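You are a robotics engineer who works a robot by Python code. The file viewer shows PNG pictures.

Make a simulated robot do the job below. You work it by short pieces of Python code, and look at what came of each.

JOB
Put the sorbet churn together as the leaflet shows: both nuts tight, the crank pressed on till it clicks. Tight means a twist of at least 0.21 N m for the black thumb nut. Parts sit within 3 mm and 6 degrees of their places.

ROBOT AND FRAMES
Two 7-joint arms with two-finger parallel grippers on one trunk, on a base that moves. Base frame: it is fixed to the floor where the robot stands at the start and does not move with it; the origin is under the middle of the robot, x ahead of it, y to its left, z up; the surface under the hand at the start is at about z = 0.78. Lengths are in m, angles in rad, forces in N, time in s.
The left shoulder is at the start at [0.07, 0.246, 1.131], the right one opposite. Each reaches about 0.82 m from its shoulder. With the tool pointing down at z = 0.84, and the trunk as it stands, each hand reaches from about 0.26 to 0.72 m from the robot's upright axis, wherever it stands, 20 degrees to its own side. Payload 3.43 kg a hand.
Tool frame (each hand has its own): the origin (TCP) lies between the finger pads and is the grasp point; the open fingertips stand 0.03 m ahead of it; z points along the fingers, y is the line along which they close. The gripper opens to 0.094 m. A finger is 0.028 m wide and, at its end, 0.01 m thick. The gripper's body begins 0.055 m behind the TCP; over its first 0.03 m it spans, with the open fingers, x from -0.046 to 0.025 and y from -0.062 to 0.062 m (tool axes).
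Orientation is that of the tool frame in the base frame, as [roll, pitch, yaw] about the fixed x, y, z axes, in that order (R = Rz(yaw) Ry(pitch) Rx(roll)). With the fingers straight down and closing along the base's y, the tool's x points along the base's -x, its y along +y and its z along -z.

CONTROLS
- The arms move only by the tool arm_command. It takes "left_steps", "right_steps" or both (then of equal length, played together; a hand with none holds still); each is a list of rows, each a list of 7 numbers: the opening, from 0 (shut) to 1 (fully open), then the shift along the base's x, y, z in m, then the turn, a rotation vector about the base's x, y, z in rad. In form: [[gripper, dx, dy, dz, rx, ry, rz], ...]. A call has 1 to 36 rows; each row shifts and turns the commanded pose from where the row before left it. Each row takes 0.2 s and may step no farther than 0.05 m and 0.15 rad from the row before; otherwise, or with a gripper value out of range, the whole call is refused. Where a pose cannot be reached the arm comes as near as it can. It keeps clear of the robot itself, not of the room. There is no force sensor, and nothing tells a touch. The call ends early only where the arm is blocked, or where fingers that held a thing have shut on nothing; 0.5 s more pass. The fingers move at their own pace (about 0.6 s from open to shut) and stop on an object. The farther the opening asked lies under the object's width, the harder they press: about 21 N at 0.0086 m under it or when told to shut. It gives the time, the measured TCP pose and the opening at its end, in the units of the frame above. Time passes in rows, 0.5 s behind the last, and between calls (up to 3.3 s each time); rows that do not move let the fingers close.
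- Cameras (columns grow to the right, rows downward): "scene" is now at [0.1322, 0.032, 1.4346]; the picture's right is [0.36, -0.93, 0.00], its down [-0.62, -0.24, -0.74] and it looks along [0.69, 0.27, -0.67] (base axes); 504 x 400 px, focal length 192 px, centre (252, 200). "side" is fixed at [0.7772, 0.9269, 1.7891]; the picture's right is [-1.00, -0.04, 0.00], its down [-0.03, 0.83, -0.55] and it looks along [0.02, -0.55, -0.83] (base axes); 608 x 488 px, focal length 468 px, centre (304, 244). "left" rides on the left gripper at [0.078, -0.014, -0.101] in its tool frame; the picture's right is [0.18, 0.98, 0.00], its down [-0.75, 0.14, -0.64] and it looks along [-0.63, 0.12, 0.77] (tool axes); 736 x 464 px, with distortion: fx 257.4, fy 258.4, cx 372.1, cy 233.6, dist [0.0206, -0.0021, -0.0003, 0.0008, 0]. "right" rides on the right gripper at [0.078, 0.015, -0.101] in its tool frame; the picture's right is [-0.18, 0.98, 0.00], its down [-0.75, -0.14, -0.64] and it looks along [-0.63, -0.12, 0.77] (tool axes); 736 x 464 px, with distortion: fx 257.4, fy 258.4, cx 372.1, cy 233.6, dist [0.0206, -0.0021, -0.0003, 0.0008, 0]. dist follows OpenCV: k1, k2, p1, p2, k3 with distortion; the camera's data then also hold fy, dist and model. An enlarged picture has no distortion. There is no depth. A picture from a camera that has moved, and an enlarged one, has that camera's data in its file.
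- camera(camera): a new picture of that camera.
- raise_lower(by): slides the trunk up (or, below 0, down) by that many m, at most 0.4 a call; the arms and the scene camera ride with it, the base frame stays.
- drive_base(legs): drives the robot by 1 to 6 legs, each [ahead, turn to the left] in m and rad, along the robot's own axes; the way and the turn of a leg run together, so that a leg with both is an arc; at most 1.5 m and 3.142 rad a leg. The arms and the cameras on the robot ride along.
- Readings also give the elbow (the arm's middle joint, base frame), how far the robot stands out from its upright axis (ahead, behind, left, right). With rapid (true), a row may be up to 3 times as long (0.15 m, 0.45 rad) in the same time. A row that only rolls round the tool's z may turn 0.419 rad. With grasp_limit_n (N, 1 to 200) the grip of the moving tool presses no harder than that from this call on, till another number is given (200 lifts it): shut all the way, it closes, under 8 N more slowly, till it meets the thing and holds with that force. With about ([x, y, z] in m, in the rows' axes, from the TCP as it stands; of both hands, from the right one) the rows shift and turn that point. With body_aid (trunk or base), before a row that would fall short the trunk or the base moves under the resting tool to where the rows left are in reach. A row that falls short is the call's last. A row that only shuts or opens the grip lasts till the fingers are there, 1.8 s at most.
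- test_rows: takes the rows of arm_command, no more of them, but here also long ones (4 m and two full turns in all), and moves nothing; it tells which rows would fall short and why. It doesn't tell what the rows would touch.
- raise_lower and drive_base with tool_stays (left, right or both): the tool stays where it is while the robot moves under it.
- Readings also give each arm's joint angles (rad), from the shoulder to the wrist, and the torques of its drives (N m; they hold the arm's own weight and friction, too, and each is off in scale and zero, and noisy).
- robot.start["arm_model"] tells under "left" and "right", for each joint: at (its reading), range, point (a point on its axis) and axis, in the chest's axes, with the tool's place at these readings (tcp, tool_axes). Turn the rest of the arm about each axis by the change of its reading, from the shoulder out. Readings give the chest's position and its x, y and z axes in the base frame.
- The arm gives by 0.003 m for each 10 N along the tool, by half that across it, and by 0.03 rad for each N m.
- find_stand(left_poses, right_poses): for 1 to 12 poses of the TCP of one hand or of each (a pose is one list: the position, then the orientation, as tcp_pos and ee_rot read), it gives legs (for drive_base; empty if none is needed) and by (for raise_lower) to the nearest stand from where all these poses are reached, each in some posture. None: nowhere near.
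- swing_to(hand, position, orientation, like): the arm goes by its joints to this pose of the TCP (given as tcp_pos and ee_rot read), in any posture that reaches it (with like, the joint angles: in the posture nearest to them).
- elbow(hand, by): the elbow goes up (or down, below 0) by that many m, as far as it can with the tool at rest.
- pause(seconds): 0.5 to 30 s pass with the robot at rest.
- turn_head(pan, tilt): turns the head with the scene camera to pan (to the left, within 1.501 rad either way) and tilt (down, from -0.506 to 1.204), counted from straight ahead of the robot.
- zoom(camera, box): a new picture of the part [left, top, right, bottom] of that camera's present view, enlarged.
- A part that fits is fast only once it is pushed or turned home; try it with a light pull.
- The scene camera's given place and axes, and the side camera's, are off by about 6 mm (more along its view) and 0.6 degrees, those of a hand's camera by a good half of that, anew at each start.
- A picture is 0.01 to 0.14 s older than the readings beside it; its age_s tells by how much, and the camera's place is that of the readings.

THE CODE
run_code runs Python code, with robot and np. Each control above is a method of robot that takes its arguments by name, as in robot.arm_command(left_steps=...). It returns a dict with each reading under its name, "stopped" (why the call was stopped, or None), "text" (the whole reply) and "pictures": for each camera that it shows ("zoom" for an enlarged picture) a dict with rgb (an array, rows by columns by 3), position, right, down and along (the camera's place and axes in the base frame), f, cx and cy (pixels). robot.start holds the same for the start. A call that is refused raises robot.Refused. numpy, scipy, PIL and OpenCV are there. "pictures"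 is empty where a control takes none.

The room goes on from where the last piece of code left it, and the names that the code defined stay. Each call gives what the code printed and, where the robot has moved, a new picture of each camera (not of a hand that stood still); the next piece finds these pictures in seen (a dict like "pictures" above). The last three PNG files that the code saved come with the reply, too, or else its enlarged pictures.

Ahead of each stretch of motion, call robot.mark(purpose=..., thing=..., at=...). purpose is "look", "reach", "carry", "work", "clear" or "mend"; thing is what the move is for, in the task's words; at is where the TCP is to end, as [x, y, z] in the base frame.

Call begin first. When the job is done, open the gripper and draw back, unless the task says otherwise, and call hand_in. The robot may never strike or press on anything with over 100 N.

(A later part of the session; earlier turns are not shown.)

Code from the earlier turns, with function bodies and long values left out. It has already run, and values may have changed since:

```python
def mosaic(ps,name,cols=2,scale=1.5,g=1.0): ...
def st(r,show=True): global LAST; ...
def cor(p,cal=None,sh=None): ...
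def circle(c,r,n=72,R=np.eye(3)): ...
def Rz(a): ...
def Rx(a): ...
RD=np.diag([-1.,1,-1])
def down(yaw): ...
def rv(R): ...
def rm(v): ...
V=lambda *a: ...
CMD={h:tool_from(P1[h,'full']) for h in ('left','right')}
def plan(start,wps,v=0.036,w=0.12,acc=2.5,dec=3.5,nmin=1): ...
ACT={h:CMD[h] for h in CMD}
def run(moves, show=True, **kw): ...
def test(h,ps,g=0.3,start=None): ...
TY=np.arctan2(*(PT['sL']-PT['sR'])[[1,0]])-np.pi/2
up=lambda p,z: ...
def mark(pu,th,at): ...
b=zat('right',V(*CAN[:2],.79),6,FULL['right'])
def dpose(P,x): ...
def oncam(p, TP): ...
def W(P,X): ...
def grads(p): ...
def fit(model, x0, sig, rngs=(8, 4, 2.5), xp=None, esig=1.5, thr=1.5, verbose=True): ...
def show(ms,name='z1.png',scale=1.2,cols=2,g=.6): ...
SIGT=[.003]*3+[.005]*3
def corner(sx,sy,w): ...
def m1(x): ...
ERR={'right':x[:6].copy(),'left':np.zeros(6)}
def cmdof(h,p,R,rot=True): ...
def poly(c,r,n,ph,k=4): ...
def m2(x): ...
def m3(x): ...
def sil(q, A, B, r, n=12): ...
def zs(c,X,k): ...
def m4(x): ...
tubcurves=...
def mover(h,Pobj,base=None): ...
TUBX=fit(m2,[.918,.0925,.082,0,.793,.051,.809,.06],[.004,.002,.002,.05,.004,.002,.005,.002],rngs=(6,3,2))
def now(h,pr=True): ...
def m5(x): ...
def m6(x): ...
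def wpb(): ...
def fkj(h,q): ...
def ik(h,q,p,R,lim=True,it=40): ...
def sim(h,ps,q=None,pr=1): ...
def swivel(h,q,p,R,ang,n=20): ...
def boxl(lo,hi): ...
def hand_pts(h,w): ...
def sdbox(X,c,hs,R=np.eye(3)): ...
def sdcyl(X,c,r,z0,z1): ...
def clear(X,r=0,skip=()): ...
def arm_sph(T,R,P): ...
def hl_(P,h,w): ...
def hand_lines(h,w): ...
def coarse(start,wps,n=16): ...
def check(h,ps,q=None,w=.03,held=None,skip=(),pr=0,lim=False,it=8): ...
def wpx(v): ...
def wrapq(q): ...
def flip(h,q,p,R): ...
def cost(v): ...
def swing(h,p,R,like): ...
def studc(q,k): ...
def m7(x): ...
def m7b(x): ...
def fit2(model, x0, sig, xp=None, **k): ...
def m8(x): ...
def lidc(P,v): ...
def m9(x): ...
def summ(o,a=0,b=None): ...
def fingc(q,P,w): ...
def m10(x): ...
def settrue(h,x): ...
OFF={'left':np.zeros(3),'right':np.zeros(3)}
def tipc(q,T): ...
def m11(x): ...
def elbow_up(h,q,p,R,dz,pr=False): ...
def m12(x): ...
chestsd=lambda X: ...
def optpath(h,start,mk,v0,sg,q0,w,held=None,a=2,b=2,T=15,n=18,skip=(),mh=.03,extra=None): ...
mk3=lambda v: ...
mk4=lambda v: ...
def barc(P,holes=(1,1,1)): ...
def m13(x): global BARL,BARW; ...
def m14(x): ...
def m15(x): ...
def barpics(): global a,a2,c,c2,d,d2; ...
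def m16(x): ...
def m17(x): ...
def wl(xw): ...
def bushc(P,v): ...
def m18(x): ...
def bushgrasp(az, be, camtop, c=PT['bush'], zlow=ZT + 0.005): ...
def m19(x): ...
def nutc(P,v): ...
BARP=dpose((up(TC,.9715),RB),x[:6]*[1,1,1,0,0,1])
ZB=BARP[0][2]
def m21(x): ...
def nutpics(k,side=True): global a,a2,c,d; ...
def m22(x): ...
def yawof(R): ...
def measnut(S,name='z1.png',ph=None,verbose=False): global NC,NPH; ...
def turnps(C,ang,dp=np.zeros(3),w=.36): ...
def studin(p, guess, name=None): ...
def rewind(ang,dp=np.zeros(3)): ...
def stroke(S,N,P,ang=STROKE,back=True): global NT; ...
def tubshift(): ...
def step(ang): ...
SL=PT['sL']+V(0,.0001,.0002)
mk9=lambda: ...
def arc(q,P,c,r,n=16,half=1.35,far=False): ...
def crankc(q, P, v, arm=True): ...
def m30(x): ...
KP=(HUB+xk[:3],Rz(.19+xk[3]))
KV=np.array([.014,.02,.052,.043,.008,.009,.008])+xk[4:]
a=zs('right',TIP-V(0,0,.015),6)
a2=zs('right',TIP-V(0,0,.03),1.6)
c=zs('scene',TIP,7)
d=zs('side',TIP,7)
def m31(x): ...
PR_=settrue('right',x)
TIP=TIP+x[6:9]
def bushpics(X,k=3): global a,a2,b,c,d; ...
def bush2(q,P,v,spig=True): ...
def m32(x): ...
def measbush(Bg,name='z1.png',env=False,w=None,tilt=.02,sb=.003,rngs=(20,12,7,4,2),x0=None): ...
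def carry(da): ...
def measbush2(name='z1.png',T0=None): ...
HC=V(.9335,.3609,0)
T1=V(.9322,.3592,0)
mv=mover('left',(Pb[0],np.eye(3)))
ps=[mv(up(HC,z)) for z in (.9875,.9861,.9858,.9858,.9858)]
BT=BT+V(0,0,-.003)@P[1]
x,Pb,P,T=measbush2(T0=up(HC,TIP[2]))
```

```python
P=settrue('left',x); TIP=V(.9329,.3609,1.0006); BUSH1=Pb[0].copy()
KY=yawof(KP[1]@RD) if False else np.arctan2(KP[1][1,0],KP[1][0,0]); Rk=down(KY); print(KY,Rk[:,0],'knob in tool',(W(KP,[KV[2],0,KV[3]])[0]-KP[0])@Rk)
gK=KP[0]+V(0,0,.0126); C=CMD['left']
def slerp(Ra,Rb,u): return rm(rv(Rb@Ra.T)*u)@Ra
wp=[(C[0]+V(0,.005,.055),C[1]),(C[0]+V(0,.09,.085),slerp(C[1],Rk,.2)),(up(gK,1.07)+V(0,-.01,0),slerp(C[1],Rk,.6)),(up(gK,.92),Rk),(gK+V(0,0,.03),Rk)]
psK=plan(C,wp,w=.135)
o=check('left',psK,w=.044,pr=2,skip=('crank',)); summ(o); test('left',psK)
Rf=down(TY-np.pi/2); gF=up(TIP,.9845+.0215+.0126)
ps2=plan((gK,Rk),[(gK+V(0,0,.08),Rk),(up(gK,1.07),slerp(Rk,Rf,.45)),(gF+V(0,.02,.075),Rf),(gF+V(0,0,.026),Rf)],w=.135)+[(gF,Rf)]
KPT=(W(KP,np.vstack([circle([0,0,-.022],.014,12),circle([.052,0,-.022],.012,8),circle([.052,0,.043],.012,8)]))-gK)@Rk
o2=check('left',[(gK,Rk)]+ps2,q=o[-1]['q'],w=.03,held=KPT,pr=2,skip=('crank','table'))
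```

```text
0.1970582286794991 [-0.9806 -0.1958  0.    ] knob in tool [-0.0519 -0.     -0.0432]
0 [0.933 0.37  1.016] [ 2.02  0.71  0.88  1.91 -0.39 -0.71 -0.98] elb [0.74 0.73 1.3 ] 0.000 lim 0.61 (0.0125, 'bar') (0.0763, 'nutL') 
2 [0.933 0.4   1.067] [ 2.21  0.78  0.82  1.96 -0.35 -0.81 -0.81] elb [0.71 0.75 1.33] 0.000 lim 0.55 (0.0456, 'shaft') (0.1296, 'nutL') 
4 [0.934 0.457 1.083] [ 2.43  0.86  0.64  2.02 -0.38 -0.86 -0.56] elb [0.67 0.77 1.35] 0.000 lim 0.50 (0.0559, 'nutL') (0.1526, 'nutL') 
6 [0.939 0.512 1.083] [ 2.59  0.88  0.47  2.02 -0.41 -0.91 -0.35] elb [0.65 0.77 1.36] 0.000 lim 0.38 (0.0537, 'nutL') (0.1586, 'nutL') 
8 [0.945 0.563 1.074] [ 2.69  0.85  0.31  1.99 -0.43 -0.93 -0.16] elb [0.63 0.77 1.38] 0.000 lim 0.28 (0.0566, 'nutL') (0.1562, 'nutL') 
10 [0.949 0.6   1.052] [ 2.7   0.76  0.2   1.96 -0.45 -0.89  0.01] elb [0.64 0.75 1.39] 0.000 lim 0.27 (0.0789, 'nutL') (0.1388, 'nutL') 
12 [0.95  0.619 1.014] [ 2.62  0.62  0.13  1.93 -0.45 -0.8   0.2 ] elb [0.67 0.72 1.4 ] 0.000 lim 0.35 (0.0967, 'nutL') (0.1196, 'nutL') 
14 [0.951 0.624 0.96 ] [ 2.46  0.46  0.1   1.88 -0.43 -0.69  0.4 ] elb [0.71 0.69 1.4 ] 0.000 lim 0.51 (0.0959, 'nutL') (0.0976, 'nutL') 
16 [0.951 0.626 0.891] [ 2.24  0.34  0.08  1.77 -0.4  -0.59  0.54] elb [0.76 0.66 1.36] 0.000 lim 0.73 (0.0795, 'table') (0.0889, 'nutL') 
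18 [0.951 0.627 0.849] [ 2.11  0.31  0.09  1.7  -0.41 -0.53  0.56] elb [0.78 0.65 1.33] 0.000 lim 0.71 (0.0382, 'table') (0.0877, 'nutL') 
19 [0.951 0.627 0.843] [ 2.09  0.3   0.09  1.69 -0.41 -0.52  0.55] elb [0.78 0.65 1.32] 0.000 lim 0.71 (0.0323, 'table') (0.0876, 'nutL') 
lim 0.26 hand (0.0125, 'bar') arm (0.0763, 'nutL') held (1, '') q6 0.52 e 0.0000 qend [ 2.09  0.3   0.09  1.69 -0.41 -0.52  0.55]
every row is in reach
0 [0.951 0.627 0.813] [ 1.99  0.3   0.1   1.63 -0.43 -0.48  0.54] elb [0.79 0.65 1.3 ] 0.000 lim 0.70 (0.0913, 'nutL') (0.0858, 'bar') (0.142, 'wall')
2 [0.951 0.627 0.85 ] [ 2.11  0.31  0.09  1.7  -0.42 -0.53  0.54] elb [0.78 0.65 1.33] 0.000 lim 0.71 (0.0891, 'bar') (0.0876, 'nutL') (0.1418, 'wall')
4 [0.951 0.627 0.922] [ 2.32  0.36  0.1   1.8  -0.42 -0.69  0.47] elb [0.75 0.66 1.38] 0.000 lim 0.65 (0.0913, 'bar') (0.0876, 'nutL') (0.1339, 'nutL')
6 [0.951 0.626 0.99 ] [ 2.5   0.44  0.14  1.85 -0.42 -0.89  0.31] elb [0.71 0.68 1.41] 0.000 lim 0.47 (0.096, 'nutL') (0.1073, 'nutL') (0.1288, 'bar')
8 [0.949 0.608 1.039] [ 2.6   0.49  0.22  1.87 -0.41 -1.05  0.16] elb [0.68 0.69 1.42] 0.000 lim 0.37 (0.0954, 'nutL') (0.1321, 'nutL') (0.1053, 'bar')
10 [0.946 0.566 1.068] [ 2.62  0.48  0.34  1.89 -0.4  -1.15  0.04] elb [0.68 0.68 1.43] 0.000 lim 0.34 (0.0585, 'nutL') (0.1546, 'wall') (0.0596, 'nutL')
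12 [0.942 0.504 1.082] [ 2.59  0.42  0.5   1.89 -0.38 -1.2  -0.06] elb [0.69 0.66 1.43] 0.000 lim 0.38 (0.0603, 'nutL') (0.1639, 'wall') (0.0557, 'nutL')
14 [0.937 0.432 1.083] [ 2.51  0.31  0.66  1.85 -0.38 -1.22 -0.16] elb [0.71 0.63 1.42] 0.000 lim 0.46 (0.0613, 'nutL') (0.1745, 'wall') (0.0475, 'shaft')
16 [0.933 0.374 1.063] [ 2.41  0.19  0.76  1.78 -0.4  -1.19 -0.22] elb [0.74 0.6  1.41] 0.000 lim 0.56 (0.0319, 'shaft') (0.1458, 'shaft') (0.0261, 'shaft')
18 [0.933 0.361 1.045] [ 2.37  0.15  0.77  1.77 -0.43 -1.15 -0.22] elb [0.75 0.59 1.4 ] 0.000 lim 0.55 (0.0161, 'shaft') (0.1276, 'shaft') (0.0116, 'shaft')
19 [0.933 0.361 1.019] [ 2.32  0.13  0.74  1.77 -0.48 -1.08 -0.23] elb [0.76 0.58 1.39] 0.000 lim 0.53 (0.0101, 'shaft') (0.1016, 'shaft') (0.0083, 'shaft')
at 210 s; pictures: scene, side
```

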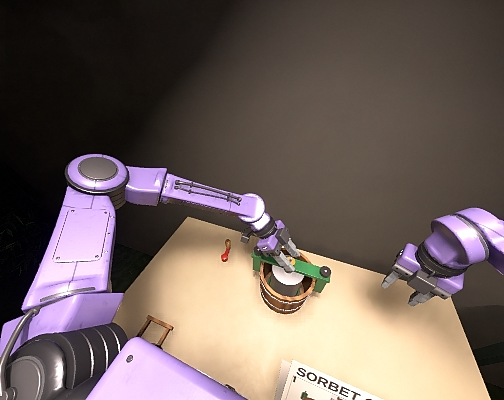

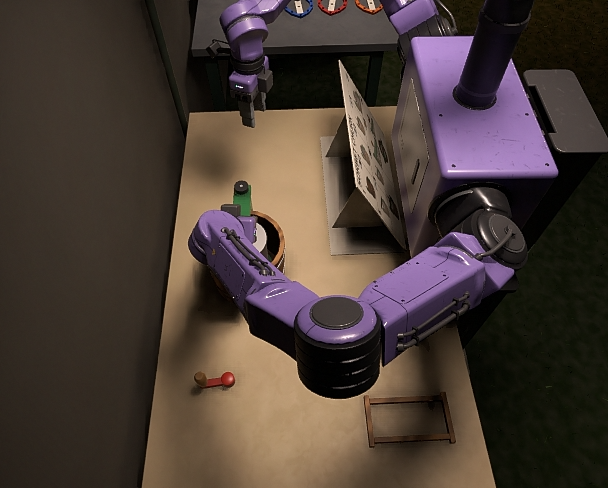

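```python
mark('reach','crank',gK)
r=run({'left':(psK,.47)})
KV[1]=.0215
def meascrank(Kg,name='z1.png',sk=.0005,tilt=.002,yw=.005,cams=('scene','side')):
    global a,a2,b,c,d
    X=W(Kg,[.015,0,0])[0]; a=zs('left',X,2.6); c=zs('scene',X,8); d=zs('side',X,8)
    def m(x):
        P=dpose(ACT['left'],x); Pk=dpose(Kg,x[6:12]); q=oncam(a,{'left':P})
        o=crankc(q,Pk,KV,False); o=o[:2]+o[3:]+[(q,W(Pk,np.linspace([.028,s_*.0076,-.0108],[.042,s_*.0076,-.0108],6))) for s_ in (1,-1)]
        for p in (c,d):
            if p['cam'] in cams: o+=crankc(cor(p),Pk,KV)
        return o
    x=fit(m,np.r_[ERR['left'][:3],np.zeros(9)],SIGT+[sk]*3+[tilt,tilt,yw],rngs=(18,10,6,3,2),xp=np.zeros(12)); show(m(x),name,scale=1.2)
    P=dpose(ACT['left'],x); Pk=dpose(Kg,x[6:12])
    print('hub',np.round(Pk[0],4),'rot',np.round(rv(Pk[1]),3),'in tool',np.round(1e3*(Pk[0]-P[0])@P[1],1),'true-cmd',np.round(1e3*(P[0]-CMD['left'][0]),1),'toolrot',np.round(rv(P[1]@CMD['left'][1].T),3))
    return x,Pk,P
x,Pk,P=meascrank(KP,sk=.0002,cams=())
mosaic([c,d],'z2.png',scale=1.2,g=.6)
```

```text
left n 20 t 214.8 at [0.9545 0.6272 0.8415] err mm [ 3.9  0.7 -1.2] rot [ 0.     0.003 -0.001] w 0.0448
   q [ 2.086  0.311  0.096  1.677 -0.417 -0.534  0.557] tq [14.62 -1.29  2.43 -3.01 -0.04 -0.1  -0.1 ] elbow [0.7845 0.6517 1.3203] chest 1.2107
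x(e-3) [-1.6  0.9  0.3 -1.4  2.  -0.5  0.  -0.  -0.   0.2 -0.3  0.4] 
  sd [0.38 0.31 0.57 4.46 4.37 3.98 0.2  0.2  0.2  1.97 1.96 3.98]
   left:39/41~0.2 left:15/16~0.3 left:5/5~0.5 left:4/5~0.6 left:5/6~0.0 left:6/6~0.0
hub [0.9507 0.6265 0.8001] rot [ 0.    -0.     0.198] in tool [ 2.3 -1.1 41.7] true-cmd [ 2.2  1.6 -1. ] toolrot [-0.001  0.005 -0.001]
at 215 s; pictures: scene, left, side, z1.png, z2.png
```

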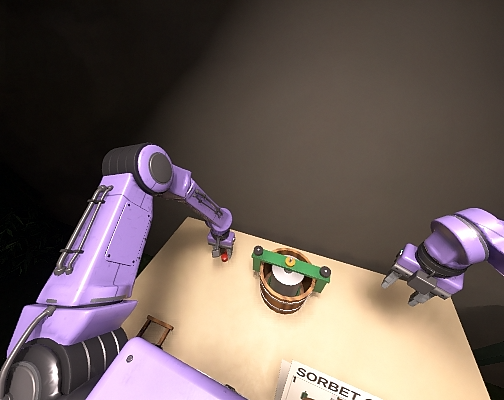

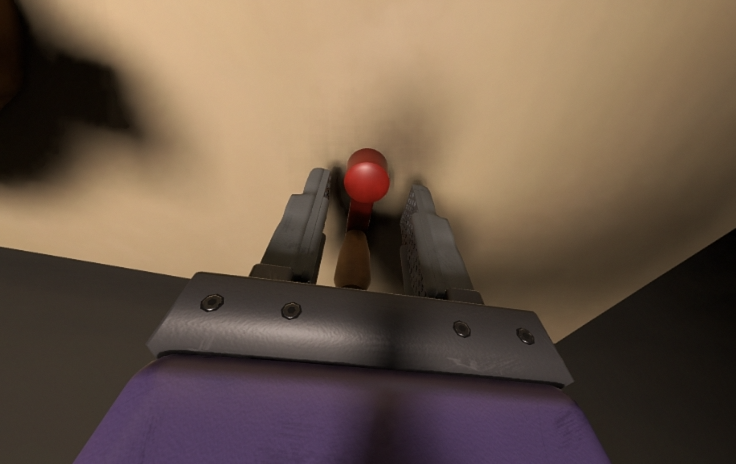

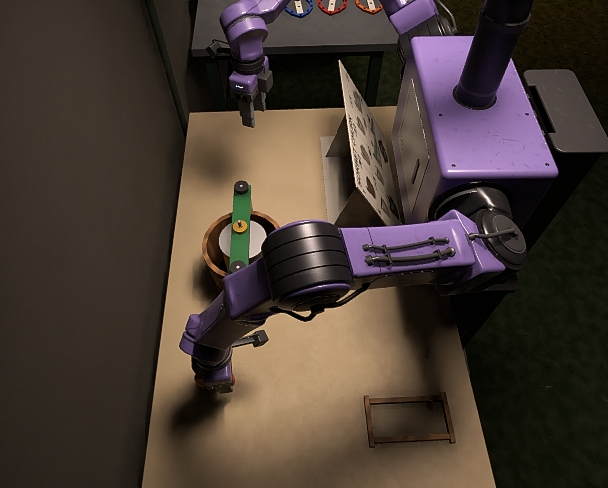

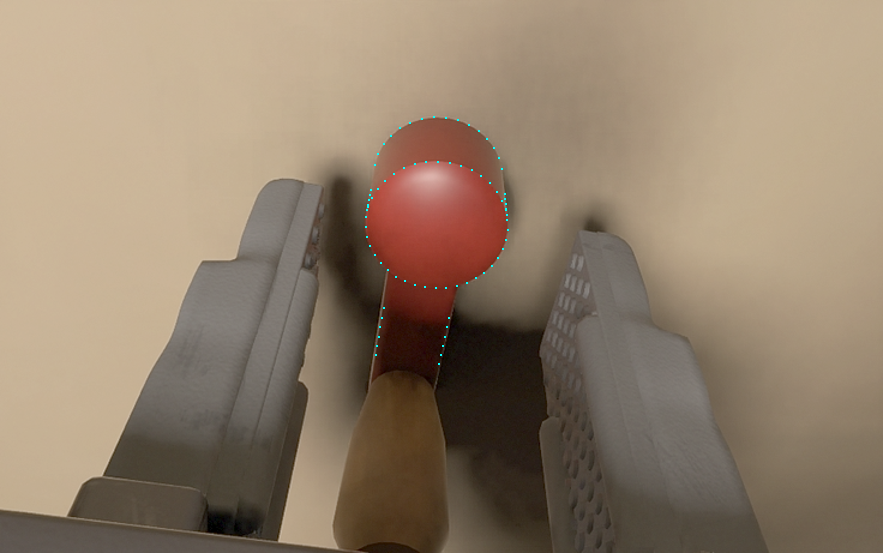

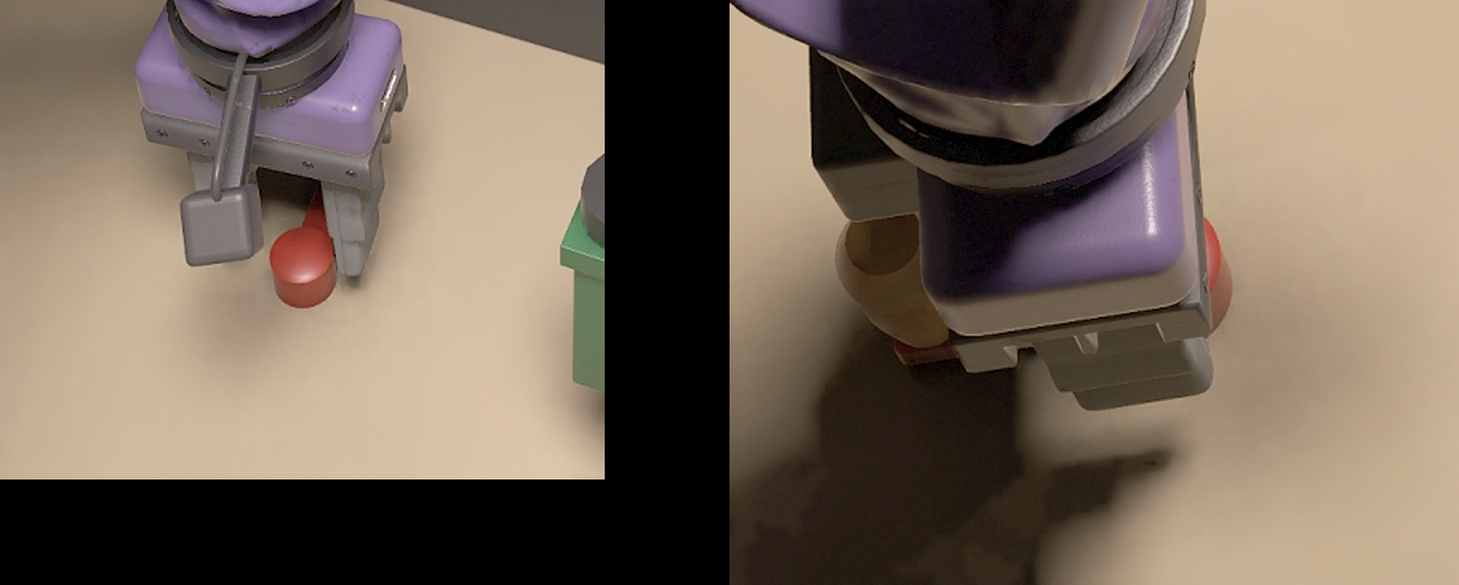

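```python
P=settrue('left',x)
g1=KP[0]+V(0,0,.0135)-OFF['left']*.85
ps=plan(CMD['left'],[(g1,Rk)],v=.02); ps+= [ps[-1]]*2
r=run({'left':(ps,[.47]*(len(ps)-2)+[0.0]*2)})
x,Pk,P=meascrank(KP,sk=.001,tilt=.02,yw=.05,cams=())
```

```text
left n 6 t 216.8 at [0.9491 0.6241 0.8133] err mm [ 0.3 -1.1 -1.1] rot [ 0.     0.004 -0.001] w 0.0273
   q [ 2.004  0.29   0.098  1.639 -0.428 -0.478  0.55 ] tq [15.28 -1.4   2.22 -2.39 -0.01 -0.06 -0.11] elbow [0.7917 0.6464 1.3019] chest 1.2107
x(e-3) [ 0.5  1.9  0.2  0.   0.1 -0.1 -0.1 -0.2 -0.   0.8 -2.3  5.5] 
  sd [ 0.98  0.96  1.03  4.88  4.86  4.98  0.95  0.95  0.95 10.06  7.86  7.91]
   left:32/41~0.1 left:13/16~0.1 left:4/5~0.3 left:0/5~0.0 left:1/6~1.4 left:6/6~0.3
hub [0.9506 0.6263 0.8001] rot [ 0.001 -0.002  0.203] in tool [-1.1  0.1 13.4] true-cmd [ 0.8  0.8 -0.9] toolrot [ 0.     0.004 -0.001]
at 217 s; pictures: scene, left, side, z1.png
```

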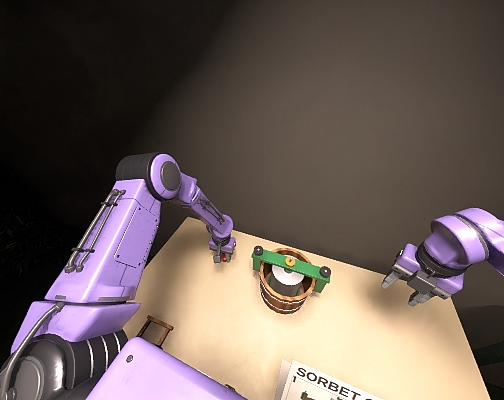

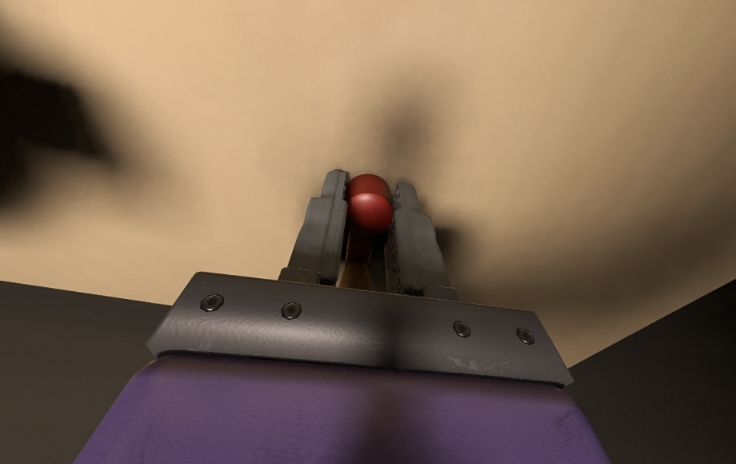

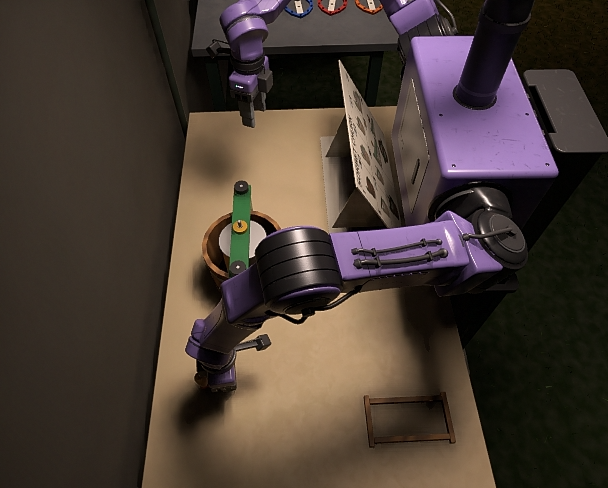

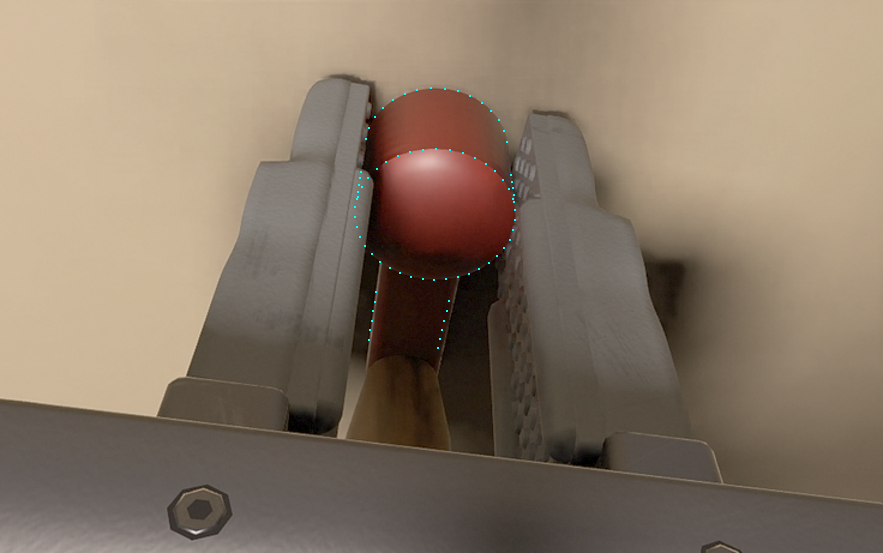

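```python
P=settrue('left',x); Pk=(Pk[0],KP[1]); KT=((Pk[0]-P[0])@P[1],P[1].T@Pk[1]); mv=mover('left',Pk)
FY=TY-np.pi/2; Rend=Rz(FY); K0=Pk[0].copy()
ps=plan(CMD['left'],[mv(K0+V(0,0,.08),Pk[1]),mv(up(K0,1.055)+V(0,-.015,0),slerp(Pk[1],Rend,.45)),mv(TIP+V(0,.02,.08),Rend),mv(TIP+V(0,0,.030),Rend)],w=.135)
summ(check('left',ps,w=.03,held=KPT,skip=('crank','table'))); test('left',ps+[mv(up(TIP,1.0),Rend)])
mark('carry','crank onto the shaft',mv(up(TIP,1.006),Rend)[0])
r=run({'left':(ps,0.0)})
def meask2(name='z1.png',tip=False,verbose=False,Kg=None):
    global a,a2,b,c,d
    P0_=dpose(ACT['left'],np.r_[ERR['left'][:3],0,0,0]); Kg=Kg or (W(P0_,KT[0])[0],P0_[1]@KT[1]); X=W(Kg,[.02,0,0])[0]
    a=zs('left',Kg[0]-V(0,0,.012),2.8); a2=zs('left',Kg[0]-V(0,0,.03),1.1); b=zs('right',X,4.5); c=zs('scene',X,8); d=zs('side',X,8)
    def m(x):
        P=dpose(ACT['left'],x); TP={'left':P,'right':dpose(PR_,np.r_[x[12:15],0,0,0])}; Pk=dpose(Kg,x[6:12]); qa,qb,q2,qc=oncam(a,TP),oncam(b,TP),oncam(a2,TP),cor(c)
        o=crankc(qa,Pk,KV,False); o=o[:2]+[(qa,W(Pk,np.linspace([.028,s_*.0076,-.0108],[.042,s_*.0076,-.0108],6))) for s_ in (1,-1)]
        Bp=(BUSH1,np.eye(3)); o+=[(qa,arc(qa,Bp,[0,0,z_],.015,14,1.0)) for z_ in ((0,-.01))]
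        o+=[(q2,t) for t in tubcurves(TUBX)[:2]+barc(BARP,(0,0,0))]+[(q,t) for q in (qa,qb) for t in barc(BARP,(0,0,0))]+[(q2,circle(SL,.0029,12))]
        o+=crankc(qb,Pk,KV,False)+crankc(qc,Pk,KV)
        return o
    x=fit(m,np.r_[ERR['left'][:3],np.zeros(12)],SIGT+[.003]*3+[.03,.03,.05]+[.0003]*3,rngs=(16,10,6,3,2),xp=np.zeros(15),verbose=verbose)
    if name: show(m(x),name,scale=1.2)
    P=dpose(ACT['left'],x); Pk=dpose(Kg,x[6:12]); bt=W(Pk,[0,0,-KV[1]])[0]
    print('hub top',np.round(Pk[0],4),'bottom-tip',np.round(1e3*(bt-TIP),1),'rot err',np.round(rv(Pk[1]@Rend.T),3),'in tool',np.round(1e3*(Pk[0]-P[0])@P[1],1),'true-cmd',np.round(1e3*(P[0]-CMD['left'][0]),1),'rcam',np.round(x[12:]*1e3,1))
    return x,Pk,P
x,Pk,P=meask2(verbose=True)
```

```text
lim 0.35 hand (0.0157, 'shaft') arm (0.0831, 'nutL') held (0.0104, 'shaft') q6 0.49 e 0.0000 qend [ 2.37  0.16  0.77  1.77 -0.44 -1.15 -0.22]
every row is in reach
left n 18 t 220.9 at [0.9329 0.3632 1.0448] err mm [ 1.   0.3 -0.1] rot [ 0.002 -0.003 -0.001] w 0.0273
   q [ 2.377  0.15   0.759  1.772 -0.426 -1.141 -0.234] tq [13.17  3.25  5.34 -4.65 -0.05 -0.1  -0.1 ] elbow [0.747  0.5856 1.4043] chest 1.2105
x(e-3) [ 0.6  0.7 -0.2 -0.8  1.8 -2.5 -0.3 -0.6  0.5 11.6 -1.2 36.  -0.2 -0.1 -0.2] 
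  sd [0.16 0.23 0.29 2.18 1.58 1.96 0.14 0.2  0.23 2.66 3.97 4.11 0.1  0.28 0.22]
   left:30/41~0.5 left:13/16~1.3 left:6/6~0.2 left:0/6~0.0 left:12/14~0.1 left:14/14~0.4 left:55/80~0.2 left:56/80~0.2 left:16/25~0.0 left:11/25~0.2 left:1/6~1.2 left:0/6~0.0 left:11/25~0.2 left:4/25~0.8 left:0/6~0.0 left:0/6~0.0 right:8/25~0.7 right:10/25~0.2 right:0/6~0.0 right:0/6~0.0 left:0/13~0.0 right:4/41~0.3 right:4/16~0.6 right:24/25~0.2 right:0/5~0.0 right:3/5~1.1 scene:0/41~0.0 scene:0/16~0.0 scene:23/25~0.9 scene:0/5~0.0 scene:0/5~0.0 scene:7/10~1.2 scene:3/8~0.2
hub top [0.9335 0.3634 1.0321] bottom-tip [ 0.6  2.7 10. ] rot err [ 0.009 -0.003  0.036] in tool [-0.5 -0.1 12.5] true-cmd [ 1.6  1.  -0.3] rcam [-0.2 -0.1 -0.2]
at 221 s; pictures: scene, left, side, z1.png
```

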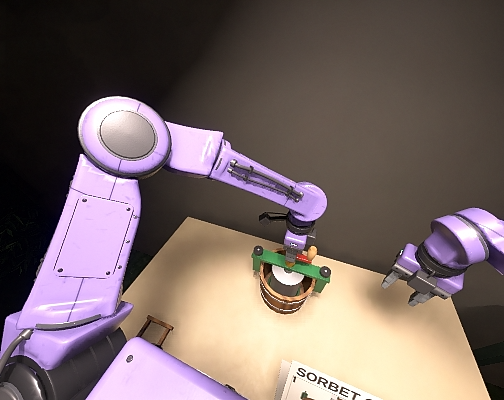

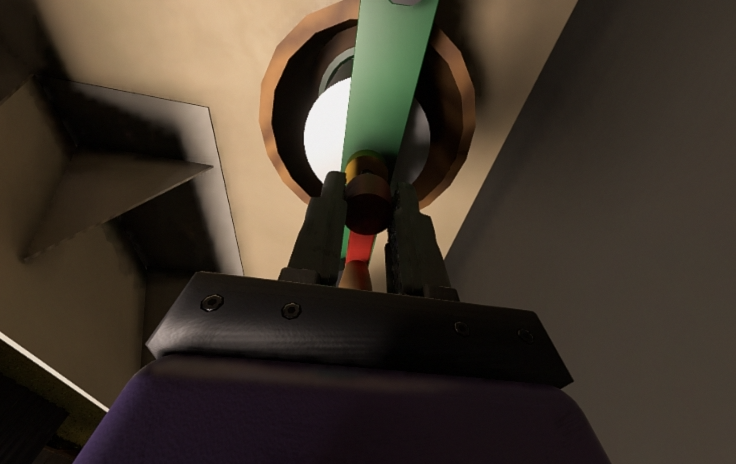

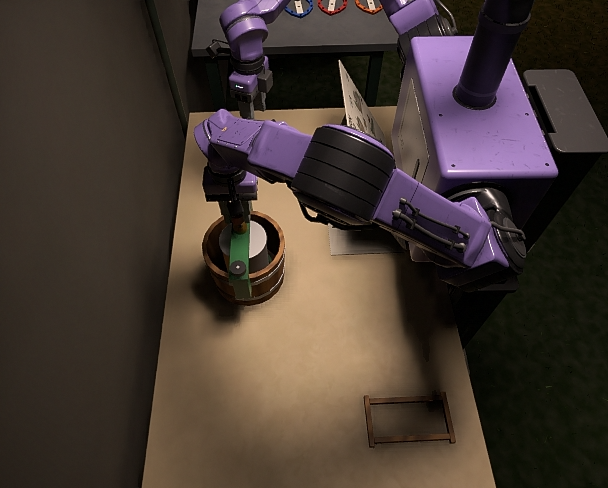

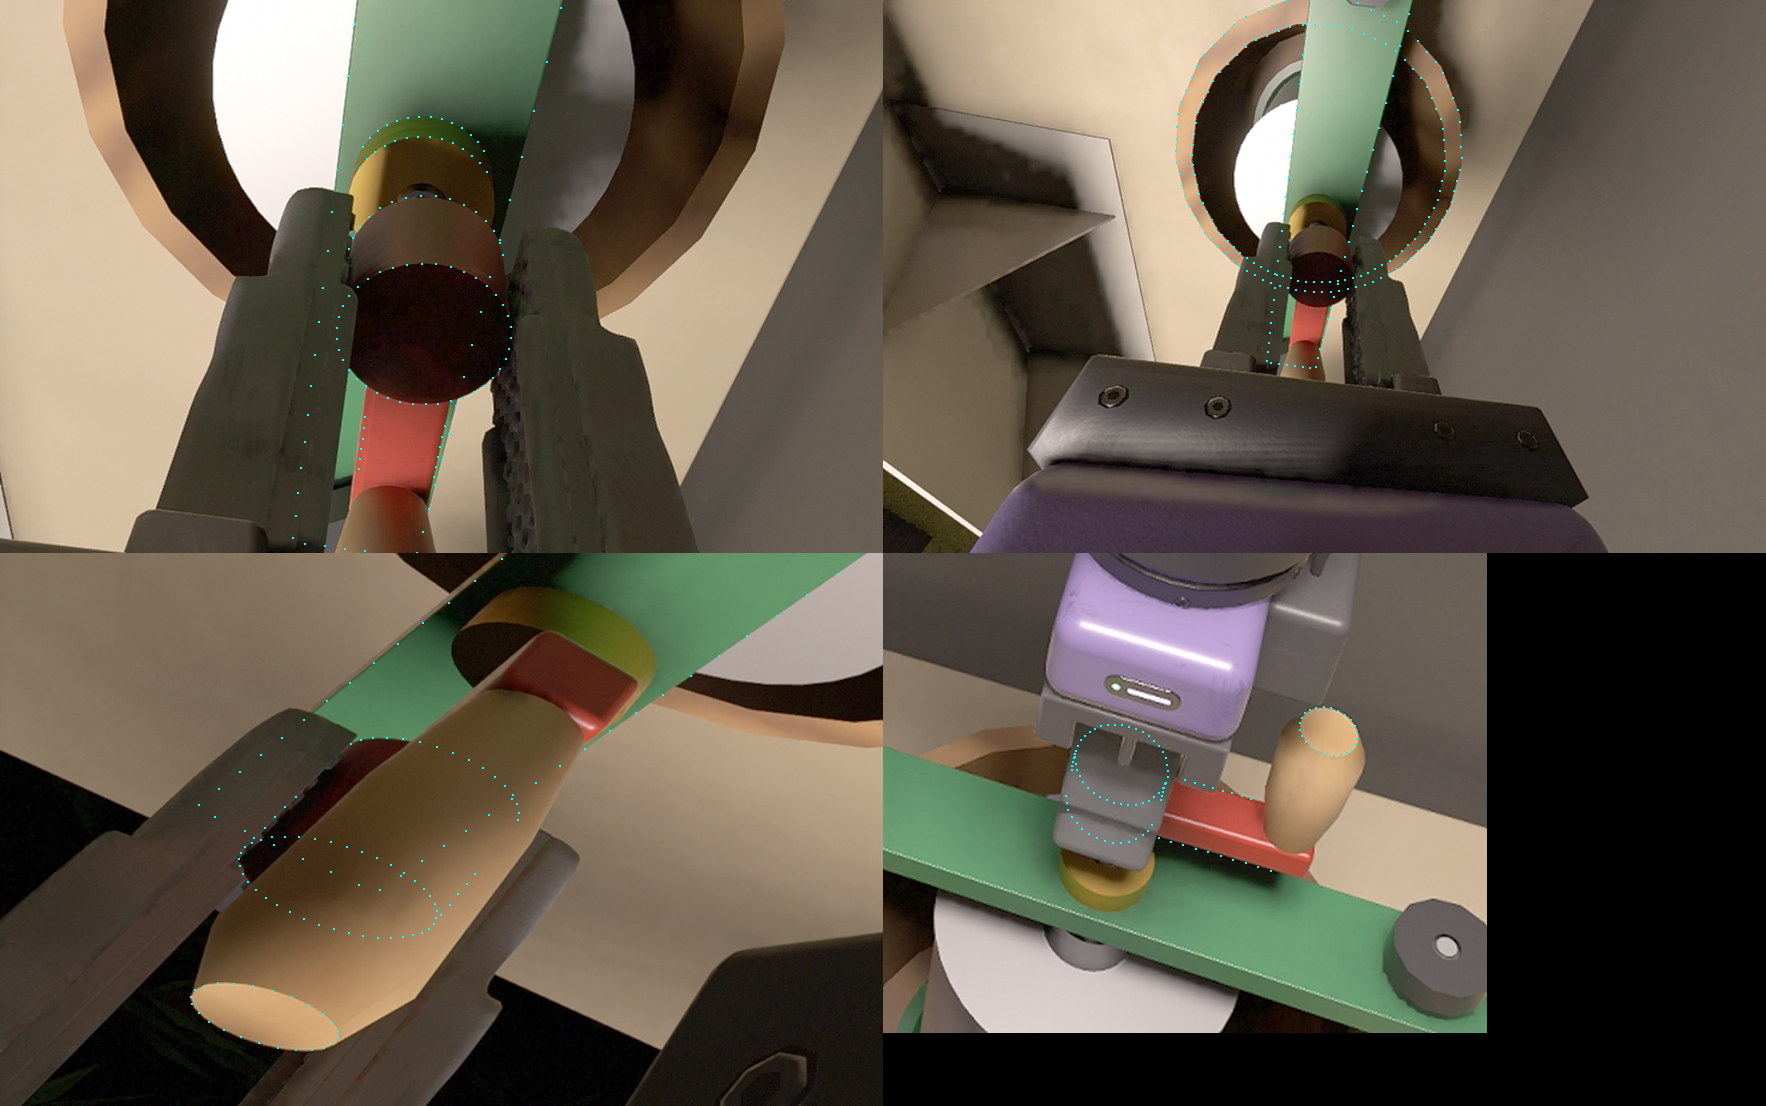

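```python
P=settrue('left',x); Pk=(Pk[0]+V(0,-.0002,-.0003),Rx(.004)@Rz(FY+.032)); KT=((Pk[0]-P[0])@P[1],P[1].T@Pk[1]); mv=mover('left',Pk)
TQ0=np.array(LAST['left_joint torques'])
r=run({'left':([mv(TIP+V(0,0,KV[1]+z),Rend) for z in (.007,.0035,.001,-.001,-.003)],0.0)})
x,Pk,P=meask2()
```

```text
left n 5 t 222.2 at [0.9322 0.3595 1.0346] err mm [ 0.8 -1.2  2.3] rot [-0.001  0.002 -0.001] w 0.0273
   q [ 2.351  0.145  0.759  1.768 -0.449 -1.119 -0.265] tq [13.27  2.95  5.63 -4.61 -0.04 -0.08 -0.05] elbow [0.7504 0.5835 1.4007] chest 1.2105
hub top [0.9335 0.3605 1.0211] bottom-tip [ 0.6 -0.4 -1. ] rot err [-0.001 -0.     0.   ] in tool [-0.6 -0.  12.5] true-cmd [2.1 0.5 1.4] rcam [-0.3 -0.1 -0.1]
at 222 s; pictures: scene, left, side, z1.png
```

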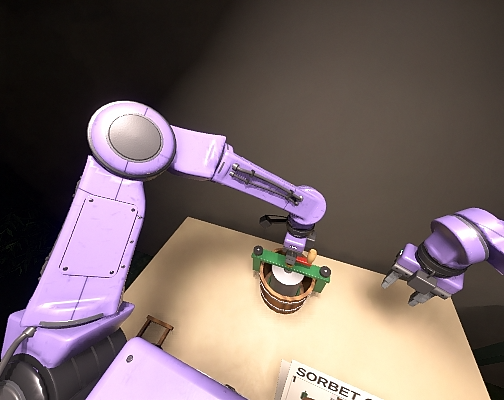

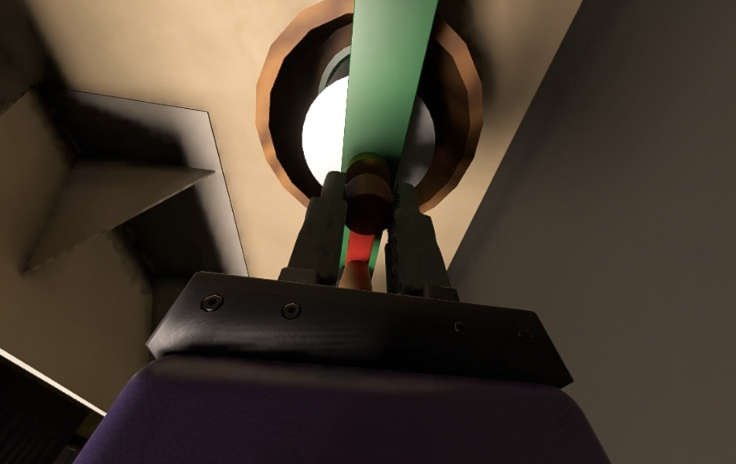

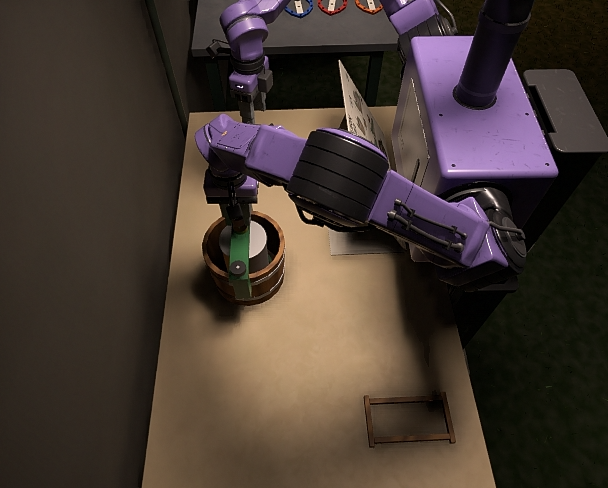

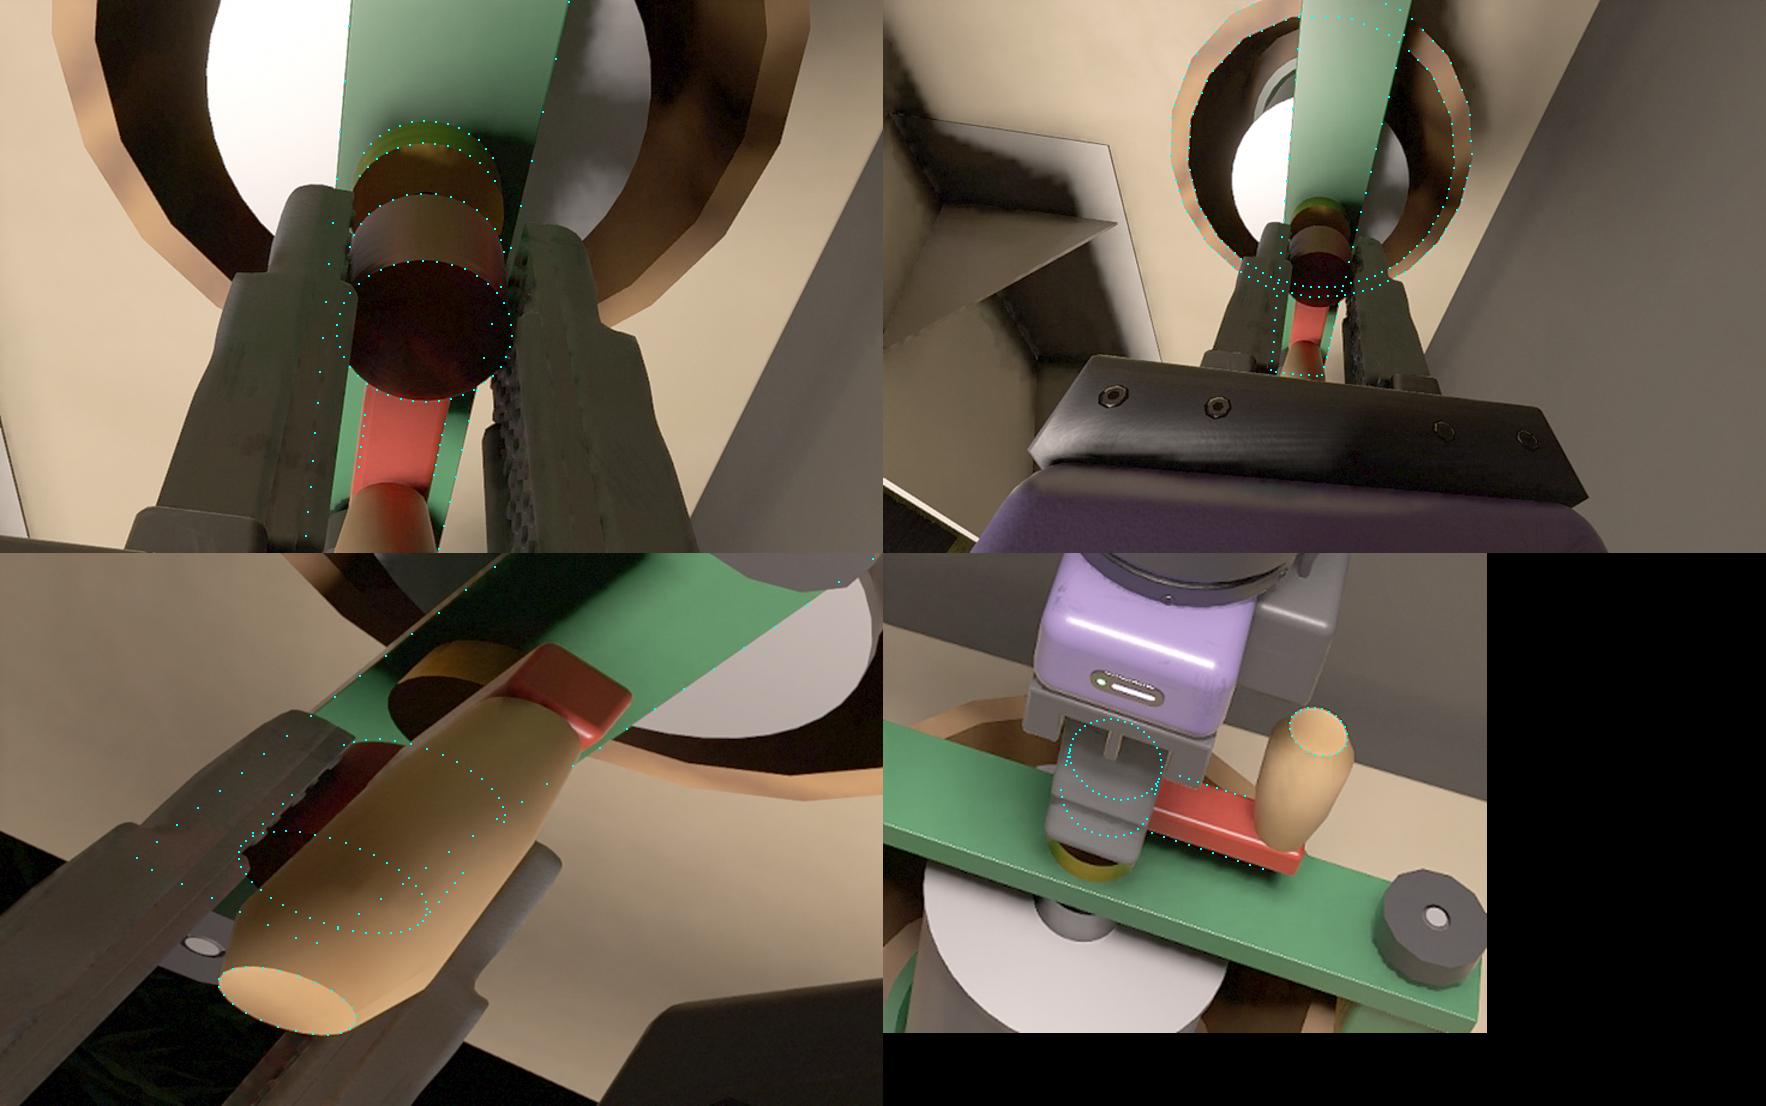

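```python
P=settrue('left',x); KT=((Pk[0]-P[0])@P[1],P[1].T@Pk[1]); mv=mover('left',(Pk[0],Rend))
TQ0=(TQ0+np.array(LAST['left_joint torques']))/2
T2=TIP+V(.0003,-.0001,0)
r=run({'left':([mv(T2+V(0,0,KV[1]+z),Rend) for z in (-.0025,-.0045,-.0065,-.008)],0.0)})
x,Pk,P=meask2()
```

```text
left n 4 t 223.5 at [0.9323 0.3611 1.0251] err mm [ 1.2  0.1 -0.1] rot [-0.001 -0.    -0.001] w 0.0273
   q [ 2.332  0.148  0.759  1.777 -0.482 -1.101 -0.251] tq [13.18  3.27  5.85 -3.9   0.11 -0.14 -0.09] elbow [0.7557 0.5861 1.3944] chest 1.2101
hub top [0.9325 0.3609 1.0115] bottom-tip [ -0.4  -0.1 -10.6] rot err [-0.005 -0.003 -0.001] in tool [-0.8  0.  12.9] true-cmd [ 1.3  0.7 -0.8] rcam [-0.1 -0.1 -0.2]
at 223 s; pictures: scene, left, side, z1.png
```

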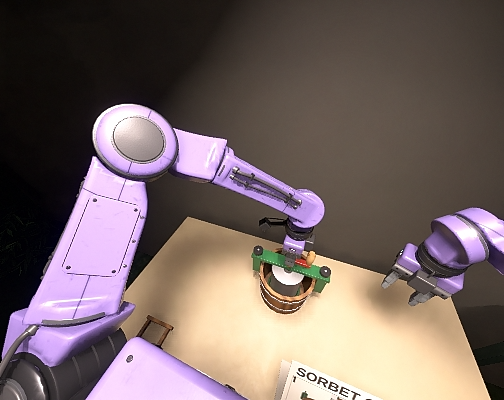

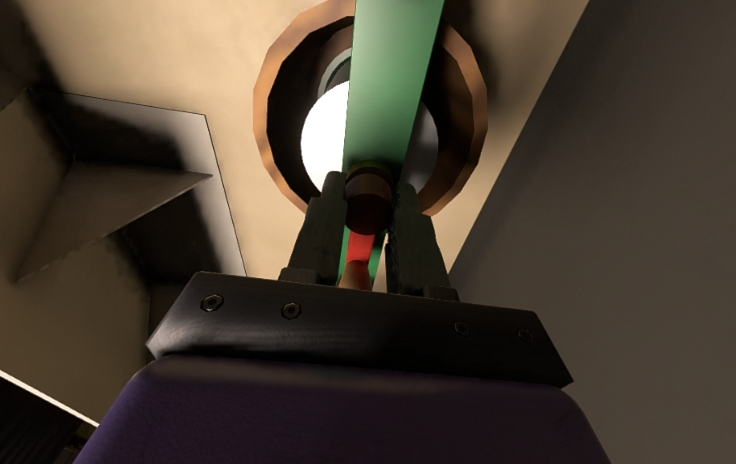

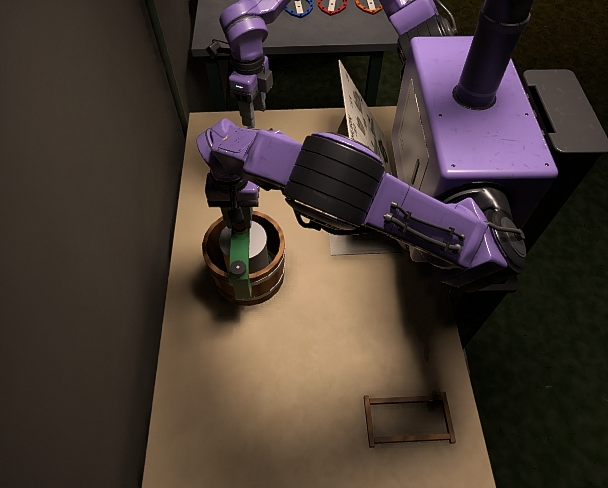

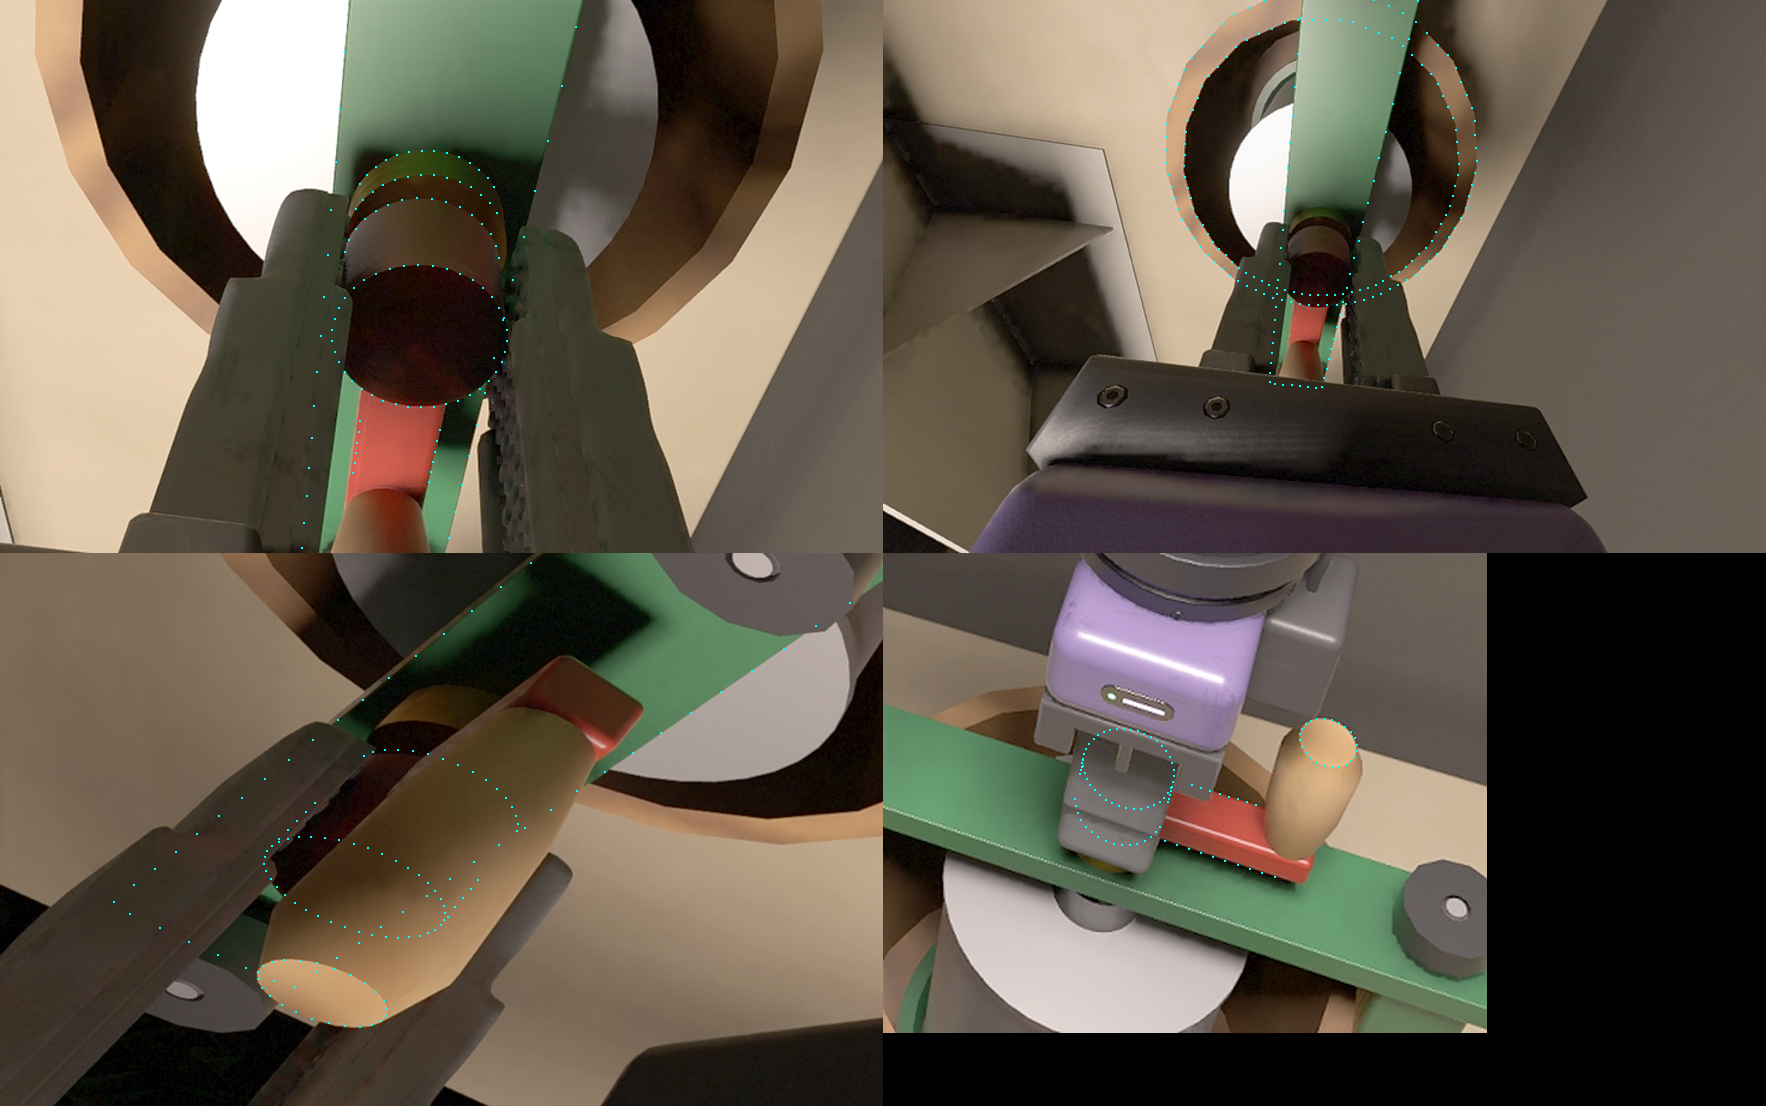

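```python
def force(h='left'):
    T,RT,P_,J=fkj(h,np.array(LAST[h+'_joint angles'])); dt=np.array(LAST[h+'_joint torques'])-TQ0
    wt=1/np.array([.4,.4,.3,.3,.15,.15,.1]); return np.round(-np.linalg.lstsq((J[:3].T*wt[:,None]),dt*wt,rcond=None)[0],1)
print('force on tool',force())
P=settrue('left',x); KT=((Pk[0]-P[0])@P[1],P[1].T@Pk[1]); mv=mover('left',(Pk[0]+V(.0003,0,.0007),Rend)); CP0=CMD['left']
mark('work','crank: press it on till it clicks',mv(T2+V(0,0,KV[1]-.016),Rend)[0])
r=run({'left':([mv(T2+V(0,0,KV[1]+z),Rend) for z in (-.012,-.015,-.0175,-.0195,-.021)],0.0)})
print('force on tool',force())
x,Pk,P=meask2()
```

```text
force on tool [ 1.8 -0.1 -0.8]
left n 5 t 224.8 at [0.9312 0.3609 1.0202] err mm [-0.3 -0.1  6. ] rot [-0.003 -0.003 -0.002] w 0.0273
   q [ 2.32   0.141  0.752  1.773 -0.496 -1.082 -0.255] tq [ 8.15  1.57  2.55 -1.55  0.05 -0.22 -0.11] elbow [0.7594 0.5854 1.3893] chest 1.21
force on tool [ 1.  -0.8 12.6]
hub top [0.9329 0.3605 1.0055] bottom-tip [  0.   -0.6 -16.6] rot err [-0.006  0.001  0.004] in tool [-1.   0.1 13.3] true-cmd [1.2 0.6 4.6] rcam [-0.6 -0.2 -0.2]
at 225 s; pictures: scene, left, side, z1.png
```

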